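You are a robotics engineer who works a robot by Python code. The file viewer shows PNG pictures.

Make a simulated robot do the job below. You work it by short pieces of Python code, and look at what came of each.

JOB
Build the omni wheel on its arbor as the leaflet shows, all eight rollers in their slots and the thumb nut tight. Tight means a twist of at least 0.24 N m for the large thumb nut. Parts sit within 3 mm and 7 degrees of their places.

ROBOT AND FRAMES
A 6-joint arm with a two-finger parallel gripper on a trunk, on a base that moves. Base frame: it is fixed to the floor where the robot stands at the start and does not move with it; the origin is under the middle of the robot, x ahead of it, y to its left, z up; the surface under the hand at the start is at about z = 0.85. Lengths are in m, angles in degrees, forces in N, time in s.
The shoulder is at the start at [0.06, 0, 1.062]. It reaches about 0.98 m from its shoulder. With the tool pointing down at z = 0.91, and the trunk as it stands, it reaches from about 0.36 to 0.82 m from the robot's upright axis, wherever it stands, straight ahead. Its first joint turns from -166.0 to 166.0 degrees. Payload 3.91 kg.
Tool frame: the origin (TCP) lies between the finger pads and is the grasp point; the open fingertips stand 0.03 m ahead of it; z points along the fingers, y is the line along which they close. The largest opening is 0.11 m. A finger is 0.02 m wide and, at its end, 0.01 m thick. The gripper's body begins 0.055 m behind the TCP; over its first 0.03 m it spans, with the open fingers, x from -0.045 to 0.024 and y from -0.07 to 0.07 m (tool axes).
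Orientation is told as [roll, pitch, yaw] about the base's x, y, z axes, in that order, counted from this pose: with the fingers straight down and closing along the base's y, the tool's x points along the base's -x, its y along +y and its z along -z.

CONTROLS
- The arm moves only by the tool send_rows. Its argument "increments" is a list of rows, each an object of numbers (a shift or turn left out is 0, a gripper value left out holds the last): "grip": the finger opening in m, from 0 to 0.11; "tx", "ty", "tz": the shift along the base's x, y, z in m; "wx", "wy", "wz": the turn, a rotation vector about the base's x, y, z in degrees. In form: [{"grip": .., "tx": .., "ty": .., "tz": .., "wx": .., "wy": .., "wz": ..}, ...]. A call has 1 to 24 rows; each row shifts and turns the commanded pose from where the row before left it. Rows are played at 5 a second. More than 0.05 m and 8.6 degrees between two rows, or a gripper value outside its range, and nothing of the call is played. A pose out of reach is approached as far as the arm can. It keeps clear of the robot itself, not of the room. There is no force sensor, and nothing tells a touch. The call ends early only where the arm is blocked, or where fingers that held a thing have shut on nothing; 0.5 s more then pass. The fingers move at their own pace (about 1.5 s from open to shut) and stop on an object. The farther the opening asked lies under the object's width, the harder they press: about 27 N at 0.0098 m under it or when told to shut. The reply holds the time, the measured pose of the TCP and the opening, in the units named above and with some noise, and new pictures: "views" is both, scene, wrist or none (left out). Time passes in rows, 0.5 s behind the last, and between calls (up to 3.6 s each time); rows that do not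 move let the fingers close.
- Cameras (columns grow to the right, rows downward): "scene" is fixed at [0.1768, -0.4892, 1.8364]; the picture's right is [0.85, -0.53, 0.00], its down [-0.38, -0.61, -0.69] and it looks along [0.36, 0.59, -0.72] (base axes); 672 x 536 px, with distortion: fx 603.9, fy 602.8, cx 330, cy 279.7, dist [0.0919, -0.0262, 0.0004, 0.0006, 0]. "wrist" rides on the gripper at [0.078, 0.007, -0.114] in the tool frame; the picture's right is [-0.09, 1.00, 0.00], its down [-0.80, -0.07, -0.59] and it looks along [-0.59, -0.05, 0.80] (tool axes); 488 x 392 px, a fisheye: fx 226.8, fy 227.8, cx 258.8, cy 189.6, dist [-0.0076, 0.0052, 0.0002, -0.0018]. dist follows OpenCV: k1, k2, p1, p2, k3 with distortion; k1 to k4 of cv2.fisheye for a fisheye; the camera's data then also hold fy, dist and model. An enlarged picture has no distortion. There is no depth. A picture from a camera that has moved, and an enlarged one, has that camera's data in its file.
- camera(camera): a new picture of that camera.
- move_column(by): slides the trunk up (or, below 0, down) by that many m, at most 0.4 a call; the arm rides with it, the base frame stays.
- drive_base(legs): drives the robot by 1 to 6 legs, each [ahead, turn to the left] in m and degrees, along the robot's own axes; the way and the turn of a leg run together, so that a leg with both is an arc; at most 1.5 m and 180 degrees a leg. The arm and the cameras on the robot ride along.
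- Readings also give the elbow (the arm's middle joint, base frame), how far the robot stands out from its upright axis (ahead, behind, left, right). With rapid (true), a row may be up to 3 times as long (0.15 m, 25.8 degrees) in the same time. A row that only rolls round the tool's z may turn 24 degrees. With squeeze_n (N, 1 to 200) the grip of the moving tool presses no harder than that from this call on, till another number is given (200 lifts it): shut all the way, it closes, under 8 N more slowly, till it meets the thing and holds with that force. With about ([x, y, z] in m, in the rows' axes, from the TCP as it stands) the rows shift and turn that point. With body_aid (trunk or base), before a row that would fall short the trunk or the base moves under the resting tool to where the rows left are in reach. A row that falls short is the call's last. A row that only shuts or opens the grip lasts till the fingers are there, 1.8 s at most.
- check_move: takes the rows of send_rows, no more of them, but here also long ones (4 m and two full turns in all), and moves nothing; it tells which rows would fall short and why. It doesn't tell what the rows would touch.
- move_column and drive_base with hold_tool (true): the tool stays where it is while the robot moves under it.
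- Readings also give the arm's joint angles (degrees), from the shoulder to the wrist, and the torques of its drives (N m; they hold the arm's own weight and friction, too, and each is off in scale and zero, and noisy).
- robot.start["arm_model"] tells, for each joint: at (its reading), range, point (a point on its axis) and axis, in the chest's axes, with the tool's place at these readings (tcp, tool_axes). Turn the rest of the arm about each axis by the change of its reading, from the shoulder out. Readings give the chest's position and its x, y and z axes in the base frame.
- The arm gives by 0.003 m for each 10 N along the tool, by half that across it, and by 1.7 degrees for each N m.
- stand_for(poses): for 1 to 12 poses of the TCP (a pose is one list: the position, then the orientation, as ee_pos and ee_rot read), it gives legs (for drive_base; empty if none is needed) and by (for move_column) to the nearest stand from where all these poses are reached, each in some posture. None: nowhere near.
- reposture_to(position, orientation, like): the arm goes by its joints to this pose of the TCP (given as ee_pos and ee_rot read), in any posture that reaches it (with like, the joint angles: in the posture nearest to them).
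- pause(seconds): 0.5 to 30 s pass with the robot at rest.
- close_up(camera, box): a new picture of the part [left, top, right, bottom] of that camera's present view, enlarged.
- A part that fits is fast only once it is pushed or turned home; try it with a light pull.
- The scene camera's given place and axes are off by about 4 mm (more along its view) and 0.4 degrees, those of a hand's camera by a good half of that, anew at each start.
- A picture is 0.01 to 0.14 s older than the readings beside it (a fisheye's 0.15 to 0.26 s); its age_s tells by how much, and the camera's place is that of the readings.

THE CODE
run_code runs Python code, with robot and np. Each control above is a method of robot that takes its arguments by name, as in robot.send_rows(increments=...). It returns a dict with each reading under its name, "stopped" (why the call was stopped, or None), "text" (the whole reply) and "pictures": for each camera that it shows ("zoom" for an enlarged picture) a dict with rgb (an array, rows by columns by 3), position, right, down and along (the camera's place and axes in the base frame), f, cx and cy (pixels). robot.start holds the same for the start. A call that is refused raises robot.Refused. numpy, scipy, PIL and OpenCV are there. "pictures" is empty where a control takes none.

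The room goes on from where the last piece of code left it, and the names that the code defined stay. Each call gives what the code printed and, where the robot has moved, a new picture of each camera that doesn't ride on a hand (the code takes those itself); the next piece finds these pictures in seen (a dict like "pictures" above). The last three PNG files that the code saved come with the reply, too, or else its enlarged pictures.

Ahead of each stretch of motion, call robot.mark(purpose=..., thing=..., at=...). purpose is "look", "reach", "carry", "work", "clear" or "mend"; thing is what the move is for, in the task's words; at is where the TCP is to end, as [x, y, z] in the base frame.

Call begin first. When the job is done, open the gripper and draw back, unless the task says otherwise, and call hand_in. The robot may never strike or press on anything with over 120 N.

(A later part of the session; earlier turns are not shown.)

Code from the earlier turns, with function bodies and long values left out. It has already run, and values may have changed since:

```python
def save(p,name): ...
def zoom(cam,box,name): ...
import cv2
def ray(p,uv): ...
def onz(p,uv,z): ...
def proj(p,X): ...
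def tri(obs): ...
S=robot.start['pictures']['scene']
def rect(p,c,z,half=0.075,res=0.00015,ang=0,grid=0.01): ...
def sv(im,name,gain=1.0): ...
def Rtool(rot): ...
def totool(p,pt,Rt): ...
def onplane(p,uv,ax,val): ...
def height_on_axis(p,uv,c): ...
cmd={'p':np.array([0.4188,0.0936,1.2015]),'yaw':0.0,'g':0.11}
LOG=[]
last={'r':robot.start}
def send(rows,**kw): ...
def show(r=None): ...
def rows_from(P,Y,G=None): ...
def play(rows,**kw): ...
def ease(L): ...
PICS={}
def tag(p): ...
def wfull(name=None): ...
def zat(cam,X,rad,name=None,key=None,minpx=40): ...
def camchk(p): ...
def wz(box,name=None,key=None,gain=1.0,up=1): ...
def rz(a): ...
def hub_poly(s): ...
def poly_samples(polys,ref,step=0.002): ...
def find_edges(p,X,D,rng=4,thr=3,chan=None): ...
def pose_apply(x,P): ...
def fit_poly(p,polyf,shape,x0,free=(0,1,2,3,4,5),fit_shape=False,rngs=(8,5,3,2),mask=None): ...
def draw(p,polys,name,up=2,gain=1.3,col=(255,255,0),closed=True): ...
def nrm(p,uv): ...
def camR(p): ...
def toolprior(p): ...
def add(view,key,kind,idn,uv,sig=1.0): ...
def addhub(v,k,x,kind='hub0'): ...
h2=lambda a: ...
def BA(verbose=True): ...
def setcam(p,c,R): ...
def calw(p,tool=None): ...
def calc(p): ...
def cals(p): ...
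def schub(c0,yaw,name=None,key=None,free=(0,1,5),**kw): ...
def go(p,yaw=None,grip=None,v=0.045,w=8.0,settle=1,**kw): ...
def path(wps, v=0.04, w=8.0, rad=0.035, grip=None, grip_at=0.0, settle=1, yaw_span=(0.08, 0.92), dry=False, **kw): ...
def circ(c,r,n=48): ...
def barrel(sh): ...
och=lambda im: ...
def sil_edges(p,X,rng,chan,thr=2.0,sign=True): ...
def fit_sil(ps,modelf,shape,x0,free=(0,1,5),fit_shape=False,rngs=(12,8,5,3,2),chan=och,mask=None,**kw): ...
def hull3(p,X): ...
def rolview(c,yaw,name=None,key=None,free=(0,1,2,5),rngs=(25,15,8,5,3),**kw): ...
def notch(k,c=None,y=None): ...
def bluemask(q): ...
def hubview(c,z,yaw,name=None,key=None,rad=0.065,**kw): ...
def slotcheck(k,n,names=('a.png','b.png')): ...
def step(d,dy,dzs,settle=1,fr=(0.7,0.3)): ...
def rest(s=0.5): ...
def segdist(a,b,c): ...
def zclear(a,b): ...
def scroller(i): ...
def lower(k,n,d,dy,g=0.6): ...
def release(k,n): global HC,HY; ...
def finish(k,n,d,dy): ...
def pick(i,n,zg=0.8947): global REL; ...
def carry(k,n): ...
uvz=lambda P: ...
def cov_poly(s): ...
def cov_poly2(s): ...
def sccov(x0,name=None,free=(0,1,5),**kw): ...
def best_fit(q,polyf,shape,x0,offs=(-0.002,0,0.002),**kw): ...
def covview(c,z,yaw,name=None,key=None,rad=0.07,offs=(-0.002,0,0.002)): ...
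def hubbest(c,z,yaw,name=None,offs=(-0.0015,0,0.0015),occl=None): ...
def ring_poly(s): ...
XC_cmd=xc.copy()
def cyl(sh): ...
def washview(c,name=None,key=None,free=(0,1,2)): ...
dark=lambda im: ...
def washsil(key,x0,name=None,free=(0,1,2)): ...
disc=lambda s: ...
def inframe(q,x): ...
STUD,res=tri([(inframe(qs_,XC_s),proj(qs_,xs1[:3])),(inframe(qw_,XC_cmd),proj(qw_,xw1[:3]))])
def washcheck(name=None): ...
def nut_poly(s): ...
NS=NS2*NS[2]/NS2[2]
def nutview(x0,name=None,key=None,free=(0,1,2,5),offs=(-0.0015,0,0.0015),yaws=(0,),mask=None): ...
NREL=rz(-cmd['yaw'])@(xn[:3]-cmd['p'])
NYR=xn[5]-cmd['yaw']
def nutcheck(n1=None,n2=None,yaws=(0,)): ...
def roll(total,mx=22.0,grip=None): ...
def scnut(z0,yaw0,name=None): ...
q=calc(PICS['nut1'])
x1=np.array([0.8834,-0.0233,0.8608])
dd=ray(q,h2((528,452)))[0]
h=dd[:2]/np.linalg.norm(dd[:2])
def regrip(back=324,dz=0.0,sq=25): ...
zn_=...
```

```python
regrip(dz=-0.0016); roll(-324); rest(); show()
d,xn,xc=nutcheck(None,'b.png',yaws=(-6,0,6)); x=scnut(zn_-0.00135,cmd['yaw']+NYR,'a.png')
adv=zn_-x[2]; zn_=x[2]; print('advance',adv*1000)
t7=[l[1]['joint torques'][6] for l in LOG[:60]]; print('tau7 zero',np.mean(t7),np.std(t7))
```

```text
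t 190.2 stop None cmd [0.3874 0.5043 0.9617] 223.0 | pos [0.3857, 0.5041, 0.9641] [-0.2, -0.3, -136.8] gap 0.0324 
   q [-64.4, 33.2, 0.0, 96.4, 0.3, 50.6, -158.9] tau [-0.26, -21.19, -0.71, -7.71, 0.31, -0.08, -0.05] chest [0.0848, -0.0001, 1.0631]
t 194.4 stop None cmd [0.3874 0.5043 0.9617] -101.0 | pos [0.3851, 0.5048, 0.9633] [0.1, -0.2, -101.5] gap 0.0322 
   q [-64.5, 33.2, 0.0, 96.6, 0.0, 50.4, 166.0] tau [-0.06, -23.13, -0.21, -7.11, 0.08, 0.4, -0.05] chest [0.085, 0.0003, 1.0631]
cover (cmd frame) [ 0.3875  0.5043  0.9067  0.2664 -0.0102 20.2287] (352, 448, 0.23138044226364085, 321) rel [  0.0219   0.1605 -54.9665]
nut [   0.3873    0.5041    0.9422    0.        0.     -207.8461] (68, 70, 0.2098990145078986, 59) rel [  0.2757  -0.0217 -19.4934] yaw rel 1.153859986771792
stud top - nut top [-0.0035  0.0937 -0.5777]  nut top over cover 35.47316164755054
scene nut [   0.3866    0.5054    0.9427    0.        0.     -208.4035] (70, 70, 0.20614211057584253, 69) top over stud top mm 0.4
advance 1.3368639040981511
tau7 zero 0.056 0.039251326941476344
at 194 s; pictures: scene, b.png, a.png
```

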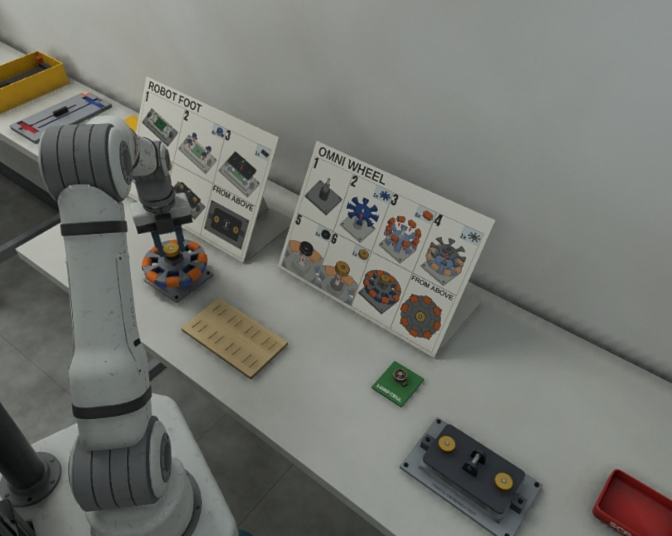

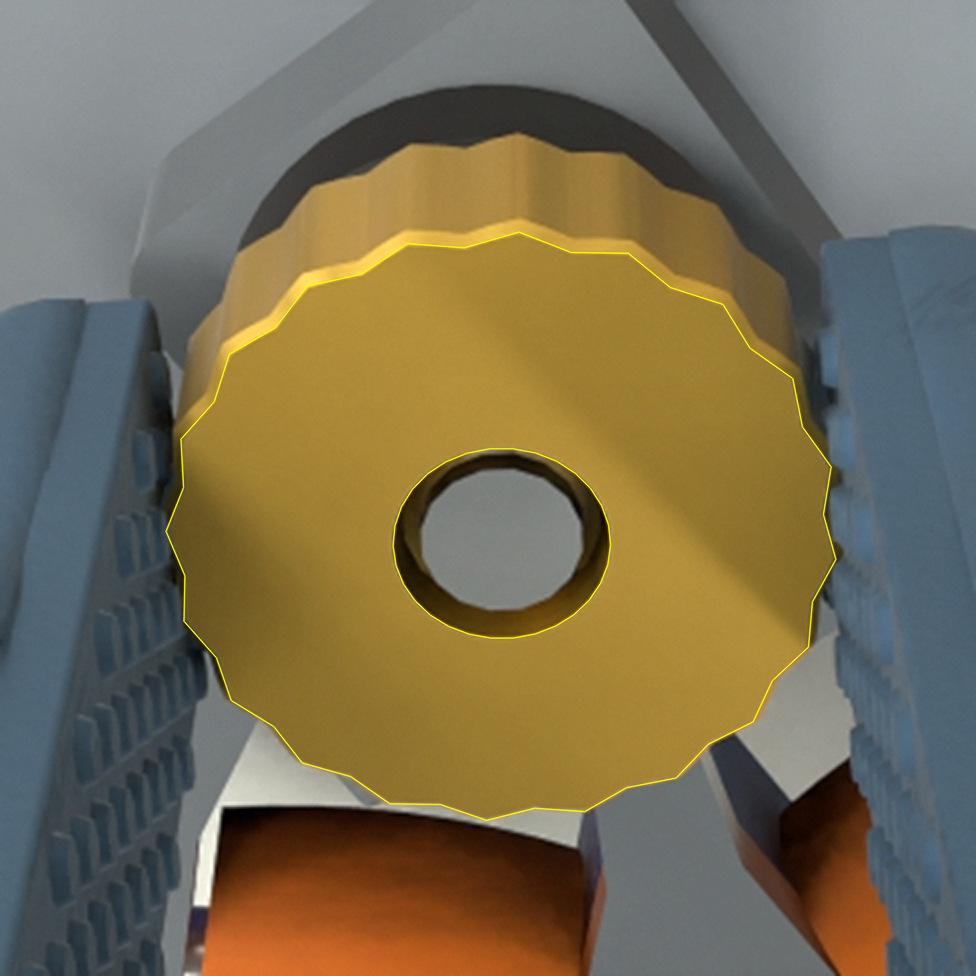

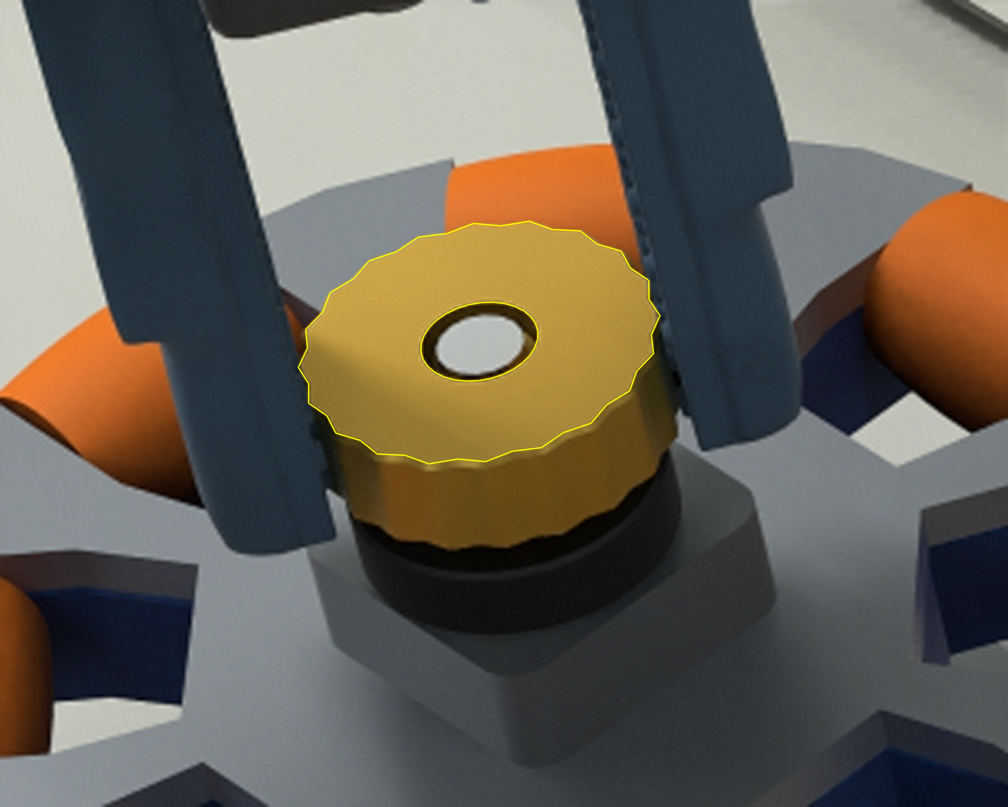

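```python
robot.mark(purpose='work',thing='large thumb nut: tighten it',at=[float(cmd['p'][0]),float(cmd['p'][1]),0.9604])
regrip(back=325,dz=-0.0013)
def status():
    global zn_
    r=last['r']; x=nutview([*(cmd['p']+rz(cmd['yaw'])@NREL),0,0,cmd['yaw']+NYR],None,'nutn',offs=(0,),yaws=(-6,0,6))
    rel=(x[5]-cmd['yaw']+9)%18-9
    print('   >>> yaw',cmd['yaw'],'read',r['ee_rot'][2],'tau7',r['joint torques'][6],'rel',round(rel,2),'gap',r['finger_gap']); return rel,r['joint torques'][6]
rel0,_=status()
for a in (-60,-45,-45,-45,-45,-40,-40):
    r=roll(a); t1=r['joint torques'][6]; rest(); rel,t2=status(); print(t1,t2)
    if (t1+t2)/2>0.2 or abs(rel-rel0)>2.5: break
    rel0=rel
x=scnut(zn_-0.0006,cmd['yaw']+NYR,'a.png')
```

```text
t 199.5 stop None cmd [0.3874 0.5043 0.9604] 224.0 | pos [0.3863, 0.5035, 0.9644] [0.1, 0.0, -135.8] gap 0.0322 
   q [-64.5, 33.0, 0.0, 96.7, -0.2, 50.3, -159.5] tau [-0.35, -19.1, -0.29, -7.22, -0.16, 0.12, 0.19] chest [0.0846, -0.0002, 1.0631]
nut [  0.3876   0.5046   0.9396   0.       0.     114.9027] (65, 70, 0.26016937220645786, 53) rel [ -0.3657   0.0004 -20.8406] yaw rel -1.097305417101424
   >>> yaw 224.00000000000003 read -135.8 tau7 0.19 rel -1.1 gap 0.0322
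nut [ 0.3878  0.5042  0.9397  0.      0.     54.8243] (69, 70, 0.19492168449736302, 56) rel [ -0.4136   0.0171 -20.7267] yaw rel -1.1757002539910104
   >>> yaw 164.0 read 163.8 tau7 0.09 rel -1.18 gap 0.0322
0.09 0.09
nut [0.3875 0.5041 0.9394 0.     0.     9.7835] (70, 70, 0.17862945474297642, 69) rel [ -0.288   -0.0129 -21.0116] yaw rel -1.2164726640675099
   >>> yaw 119.0 read 118.9 tau7 0.02 rel -1.22 gap 0.0322
-0.05 0.02
nut [  0.3873   0.5041   0.9395   0.       0.     -35.1545] (67, 70, 0.21248404311549535, 60) rel [ -0.2749   0.0009 -20.9347] yaw rel -1.154528808177929
   >>> yaw 74.0 read 74.1 tau7 0.09 rel -1.15 gap 0.0322
0.26 0.09
nut [  0.3877   0.5045   0.9401   0.       0.     -89.0524] (70, 70, 0.25609072637544716, 57) rel [  0.3851   0.0056 -20.3204] yaw rel 7.947621861164009
   >>> yaw 29.0 read 29.1 tau7 0.29 rel 7.95 gap 0.0331
0.37 0.29
scene nut [  0.3867   0.5054   0.9419   0.       0.     -89.0296] (38, 70, 0.21771997245400576, 34) top over stud top mm -0.35
at 206 s; pictures: scene, a.png
```

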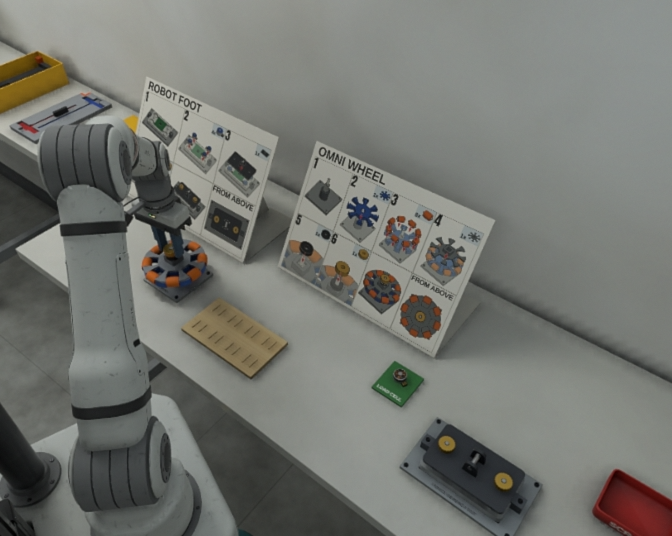

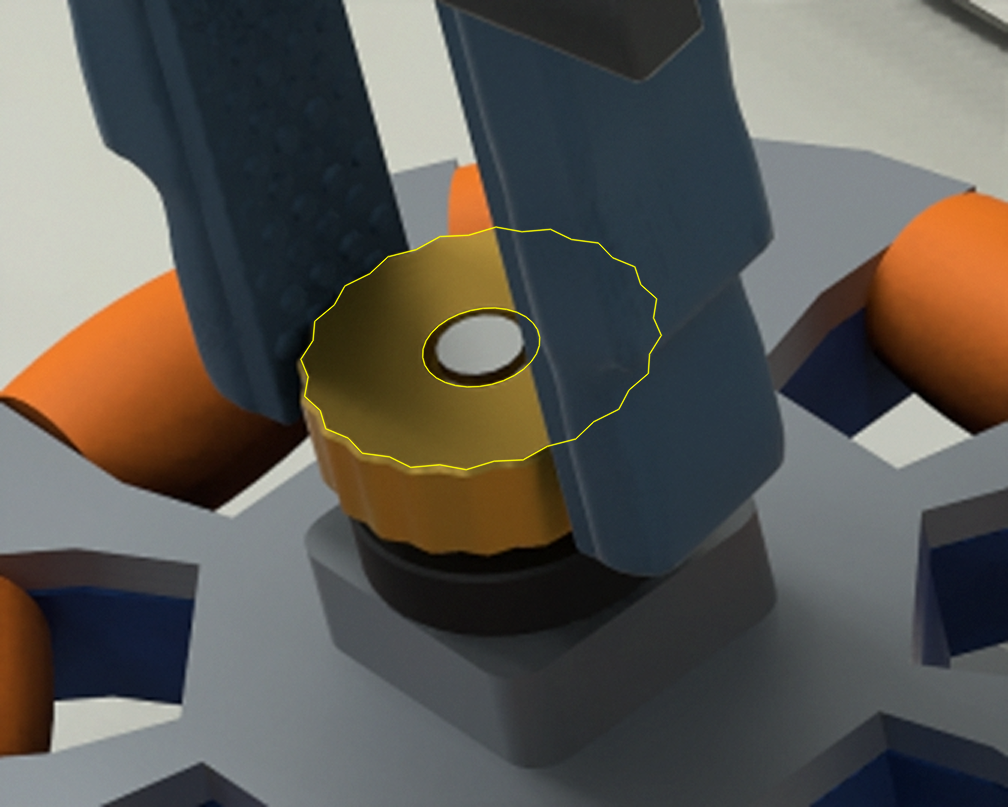

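```python
y0=x[5]
r=send([{'grip':0.0},{'wz':-5.0},{'wz':-5.0},{'wz':-5.0}],squeeze_n=200); show()
rest(); rel,t2=status()
x=scnut(0.9419,y0-3,'a.png'); print('nut turned',(x[5]-y0+15)%18-15)
```

```text
t 207.4 stop None cmd [0.3874 0.5043 0.9604] 14.0 | pos [0.3859, 0.5042, 0.9617] [-0.1, -0.2, 13.9] gap 0.0328 
   q [-64.6, 33.2, 0.0, 96.8, -0.2, 50.0, 50.8] tau [-0.01, -19.8, -0.17, -7.04, 0.05, 0.01, 0.06] chest [0.0846, -0.0002, 1.0631]
nut [  0.3879   0.5044   0.9406   0.       0.     -89.1363] (70, 70, 0.2603275083437987, 61) rel [  0.4868  -0.0395 -19.761 ] yaw rel 4.86366545444055
   >>> yaw 14.0 read 13.9 tau7 0.03 rel 4.86 gap 0.0326
scene nut [  0.3867   0.5054   0.9419   0.       0.     -89.0764] (25, 70, 0.17094058339783683, 22) top over stud top mm -0.37
nut turned -0.04680224709323966
at 208 s; pictures: scene, a.png
```

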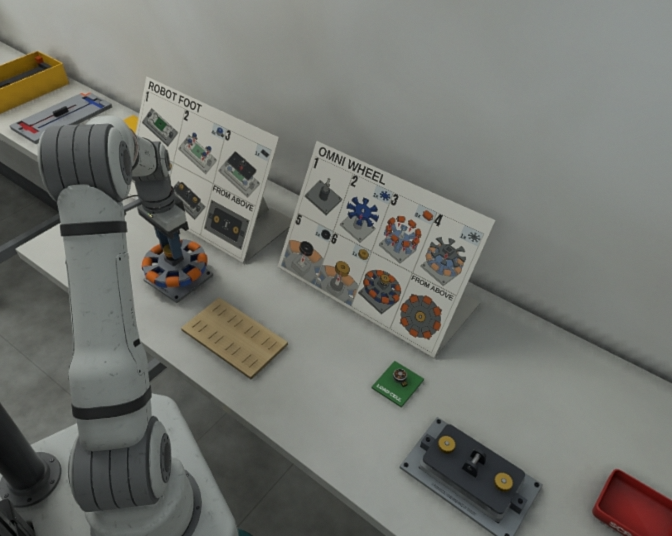

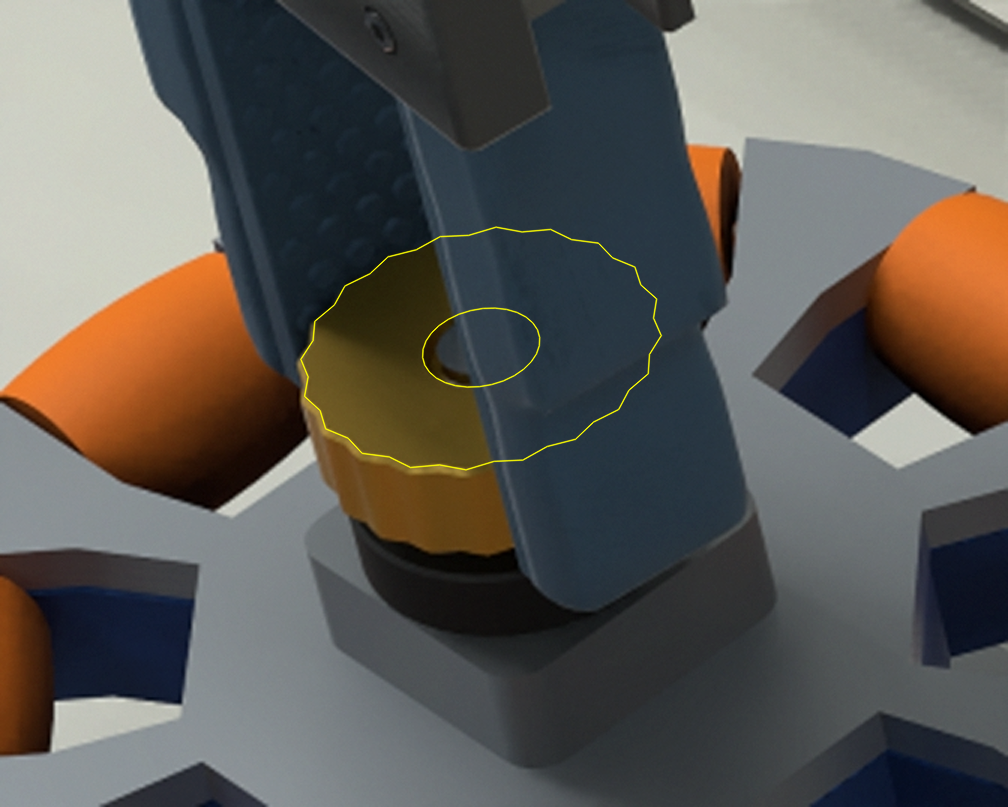

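```python
for i in range(4):
    r=send([{'wz':-0.75},{'wz':-0.75}]); t1=r['joint torques'][6]; print(cmd['yaw'],r['ee_rot'],r['joint angles'][6],'tau7',t1,'gap',r['finger_gap'])
    if t1>0.42: break
rest(); rel,t2=status()
x=scnut(0.9419,y0-1,None); print('nut turned',(x[5]-y0+15)%18-15)
```

```text
12.5 [0.0, -0.3, 12.5] 52.2 tau7 0.16 gap 0.0323
11.0 [0.0, -0.2, 11.7] 53.1 tau7 0.25 gap 0.0323
9.5 [0.0, -0.3, 10.0] 54.6 tau7 0.3 gap 0.0323
8.0 [0.1, -0.3, 8.5] 56.2 tau7 0.41 gap 0.0323
nut [   0.3881    0.5045    0.941     0.        0.     -108.0344] (69, 70, 0.25326102048169064, 61) rel [  0.7692   0.032  -19.3519] yaw rel -8.034351561736031
   >>> yaw 8.0 read 8.2 tau7 0.16 rel -8.03 gap 0.0323
scene nut [  0.3867   0.5054   0.9419   0.       0.     -89.8604] (20, 70, 0.12190570574609365, 18) top over stud top mm -0.38
nut turned -0.8307990086471335
at 211 s; pictures: scene, 586_zoom.png, 587_zoom.png
```

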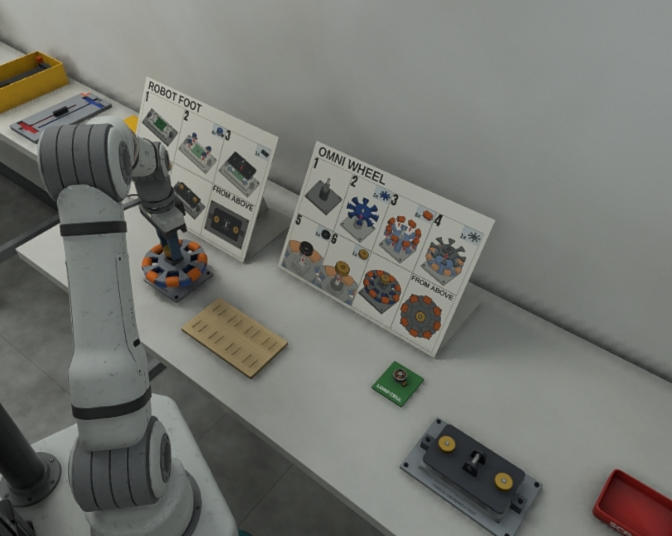

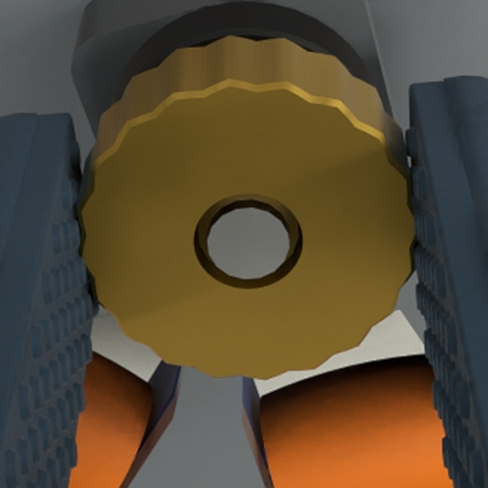

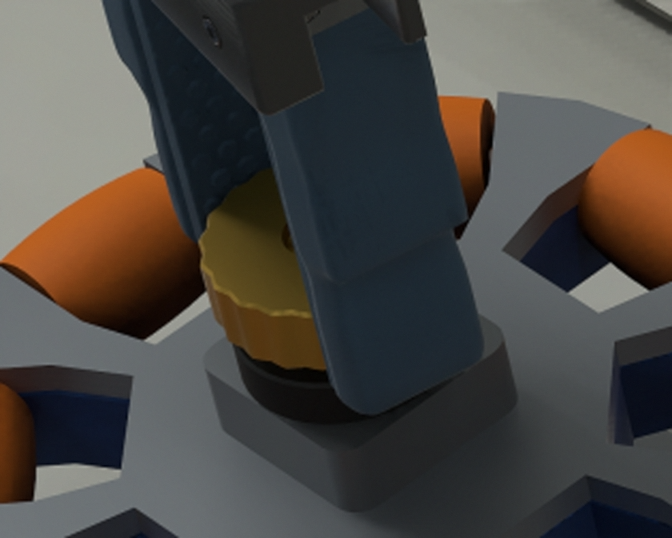

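```python
y1=x[5]
r=send([{'wz':-2.0},{'wz':-1.5},{'wz':-1.5}]); show()
rel,t2=status()
x=scnut(0.9419,y1-1,None); print('nut turned',(x[5]-y1+15)%18-15)
```

```text
t 211.7 stop None cmd [0.3874 0.5043 0.9604] 3.0 | pos [0.3857, 0.5042, 0.9615] [0.2, -0.2, 3.8] gap 0.0326 
   q [-64.6, 33.1, 0.0, 96.9, -0.2, 49.7, 60.9] tau [1.14, -20.86, -0.44, -7.54, 0.26, 0.15, 0.42] chest [0.0846, -0.0001, 1.0631]
nut [   0.388     0.5044    0.9409    0.        0.     -110.2192] (70, 70, 0.2320339476939573, 61) rel [  0.6281   0.0274 -19.5374] yaw rel -5.219225727605448
   >>> yaw 3.0 read 3.8 tau7 0.42 rel -5.22 gap 0.0326
scene nut [  0.386    0.5054   0.9413   0.       0.     -96.4396] (15, 70, 0.31962837068370276, 10) top over stud top mm -0.99
nut turned -6.579189474322902
at 212 s; pictures: scene, 591_zoom.png, 592_zoom.png
```

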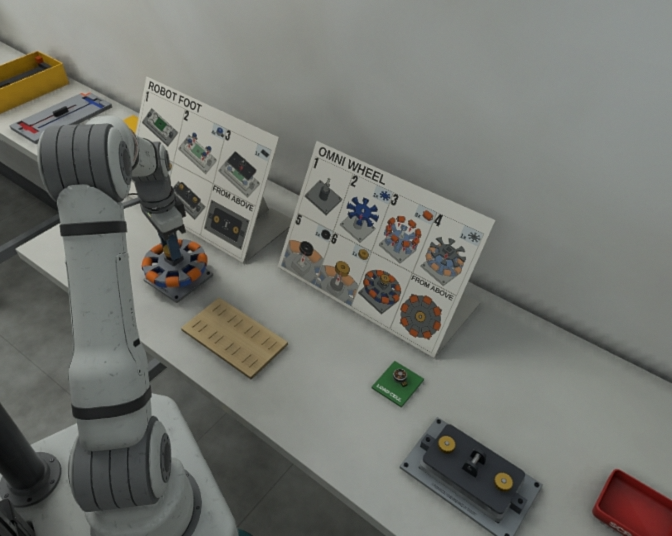

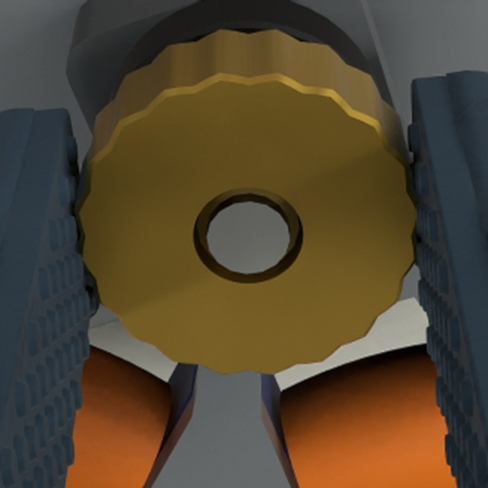

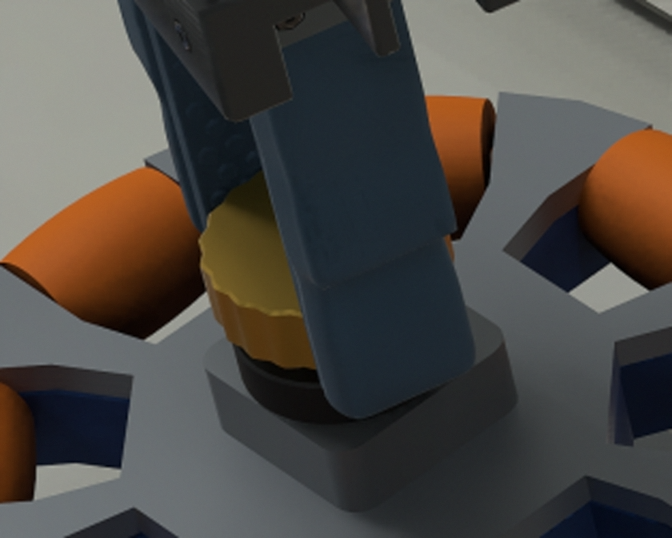

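```python
robot.mark(purpose='clear',thing='large thumb nut',at=[0.40,0.40,1.09])
send([{'grip':0.046}])
path([[cmd['p'][0],cmd['p'][1],1.03],[0.40,0.40,1.09]],rad=0.03,v=0.04,grip=0.08,grip_at=0.0,settle=0); rest(); show()
xc=covview(XC_cmd,XC_cmd[2],19.9,None,'final',rad=0.075); sv(cv2.resize(PICS['final']['rgb'],None,fx=2,fy=2,interpolation=cv2.INTER_CUBIC),'a.png',1.2)
x=nutview([*pose_apply(xc,STUD[None])[0],0,0,-110],None,offs=(0,),yaws=(-6,0,6),free=(0,1,5)); print((x[:3]-xc[:3])*1000)
zat('scene',[0.389,0.492,0.905],0.09,'b.png')
S1=robot.camera(camera='scene')['pictures']['scene']
sv(np.abs(S1['rgb'].astype(int)-S['rgb'].astype(int)),'c.png',3)
```

```text
t 214.6 stop None cmd [0.4  0.4  1.09] 3.0 | pos [0.3977, 0.4, 1.0926] [0.1, -0.3, 3.2] gap 0.0795 
   q [-57.8, 13.5, 0.0, 105.3, -0.2, 61.0, 54.7] tau [-0.18, -15.25, -0.65, -8.49, 0.01, 0.04, 0.08] chest [0.0847, -0.0, 1.0631]
cover (cmd frame) [ 0.3884  0.5029  0.9051 -0.0747  0.2854 18.998 ] (416, 448, 0.2032354510323034, 390) rel [  -6.1784  103.4108 -184.9345]
nut [   0.3883    0.5031    0.94      0.        0.     -108.7466] (70, 70, 0.2259691613150293, 70) rel [  -6.293   103.6177 -150.0386] yaw rel -3.74660795569838
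[-0.1252  0.2005 34.896 ]
at 215 s; pictures: scene, a.png, b.png, c.png
```

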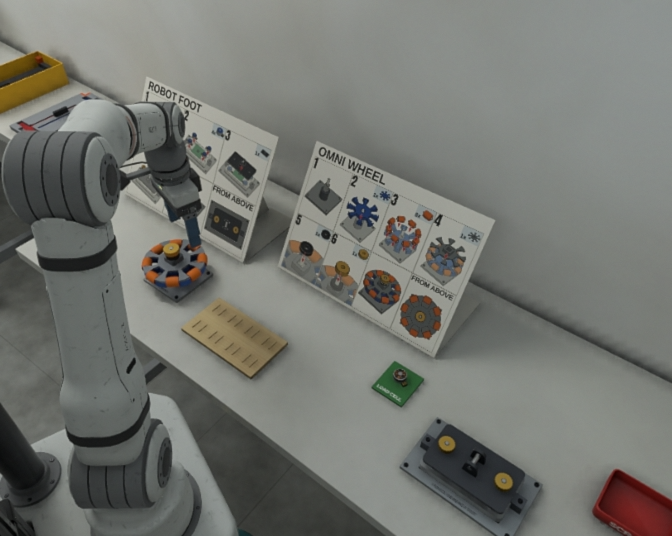

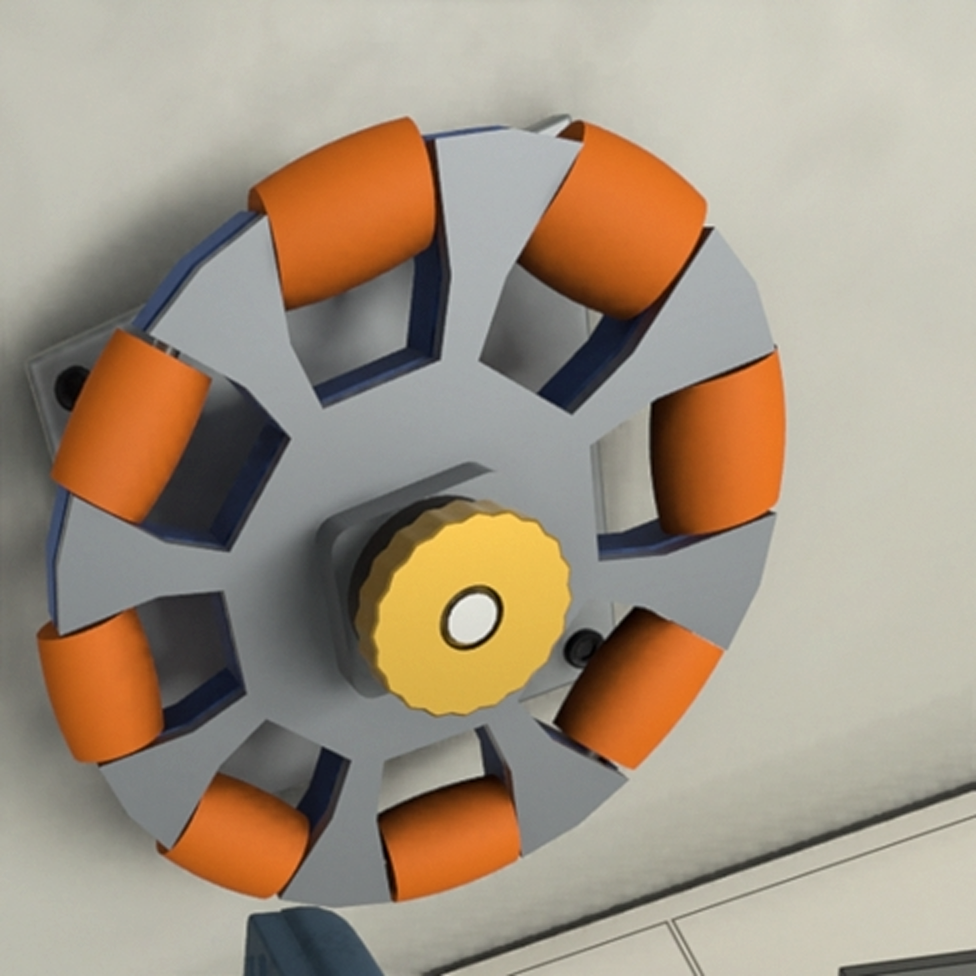

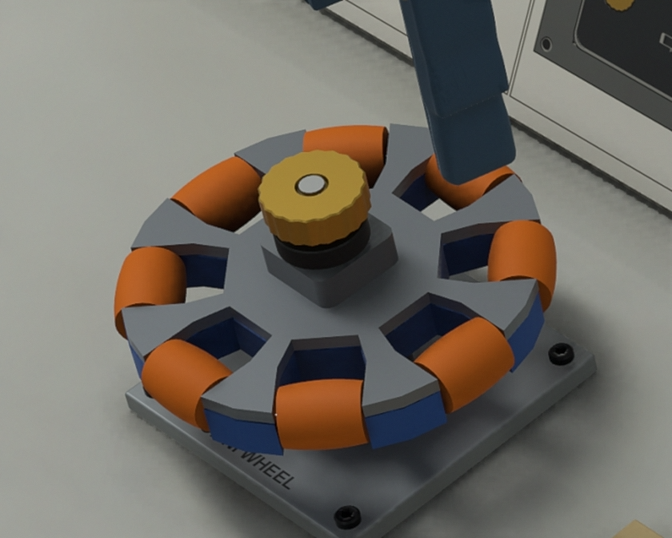

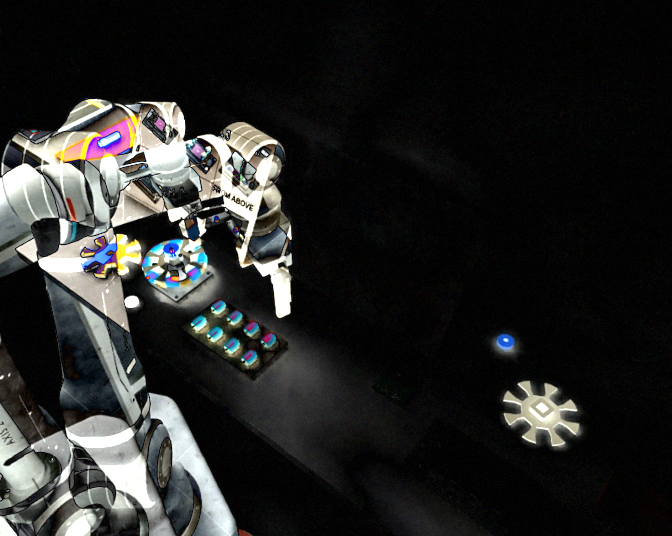

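Request:
hand_in()

```text
Handed in.
```

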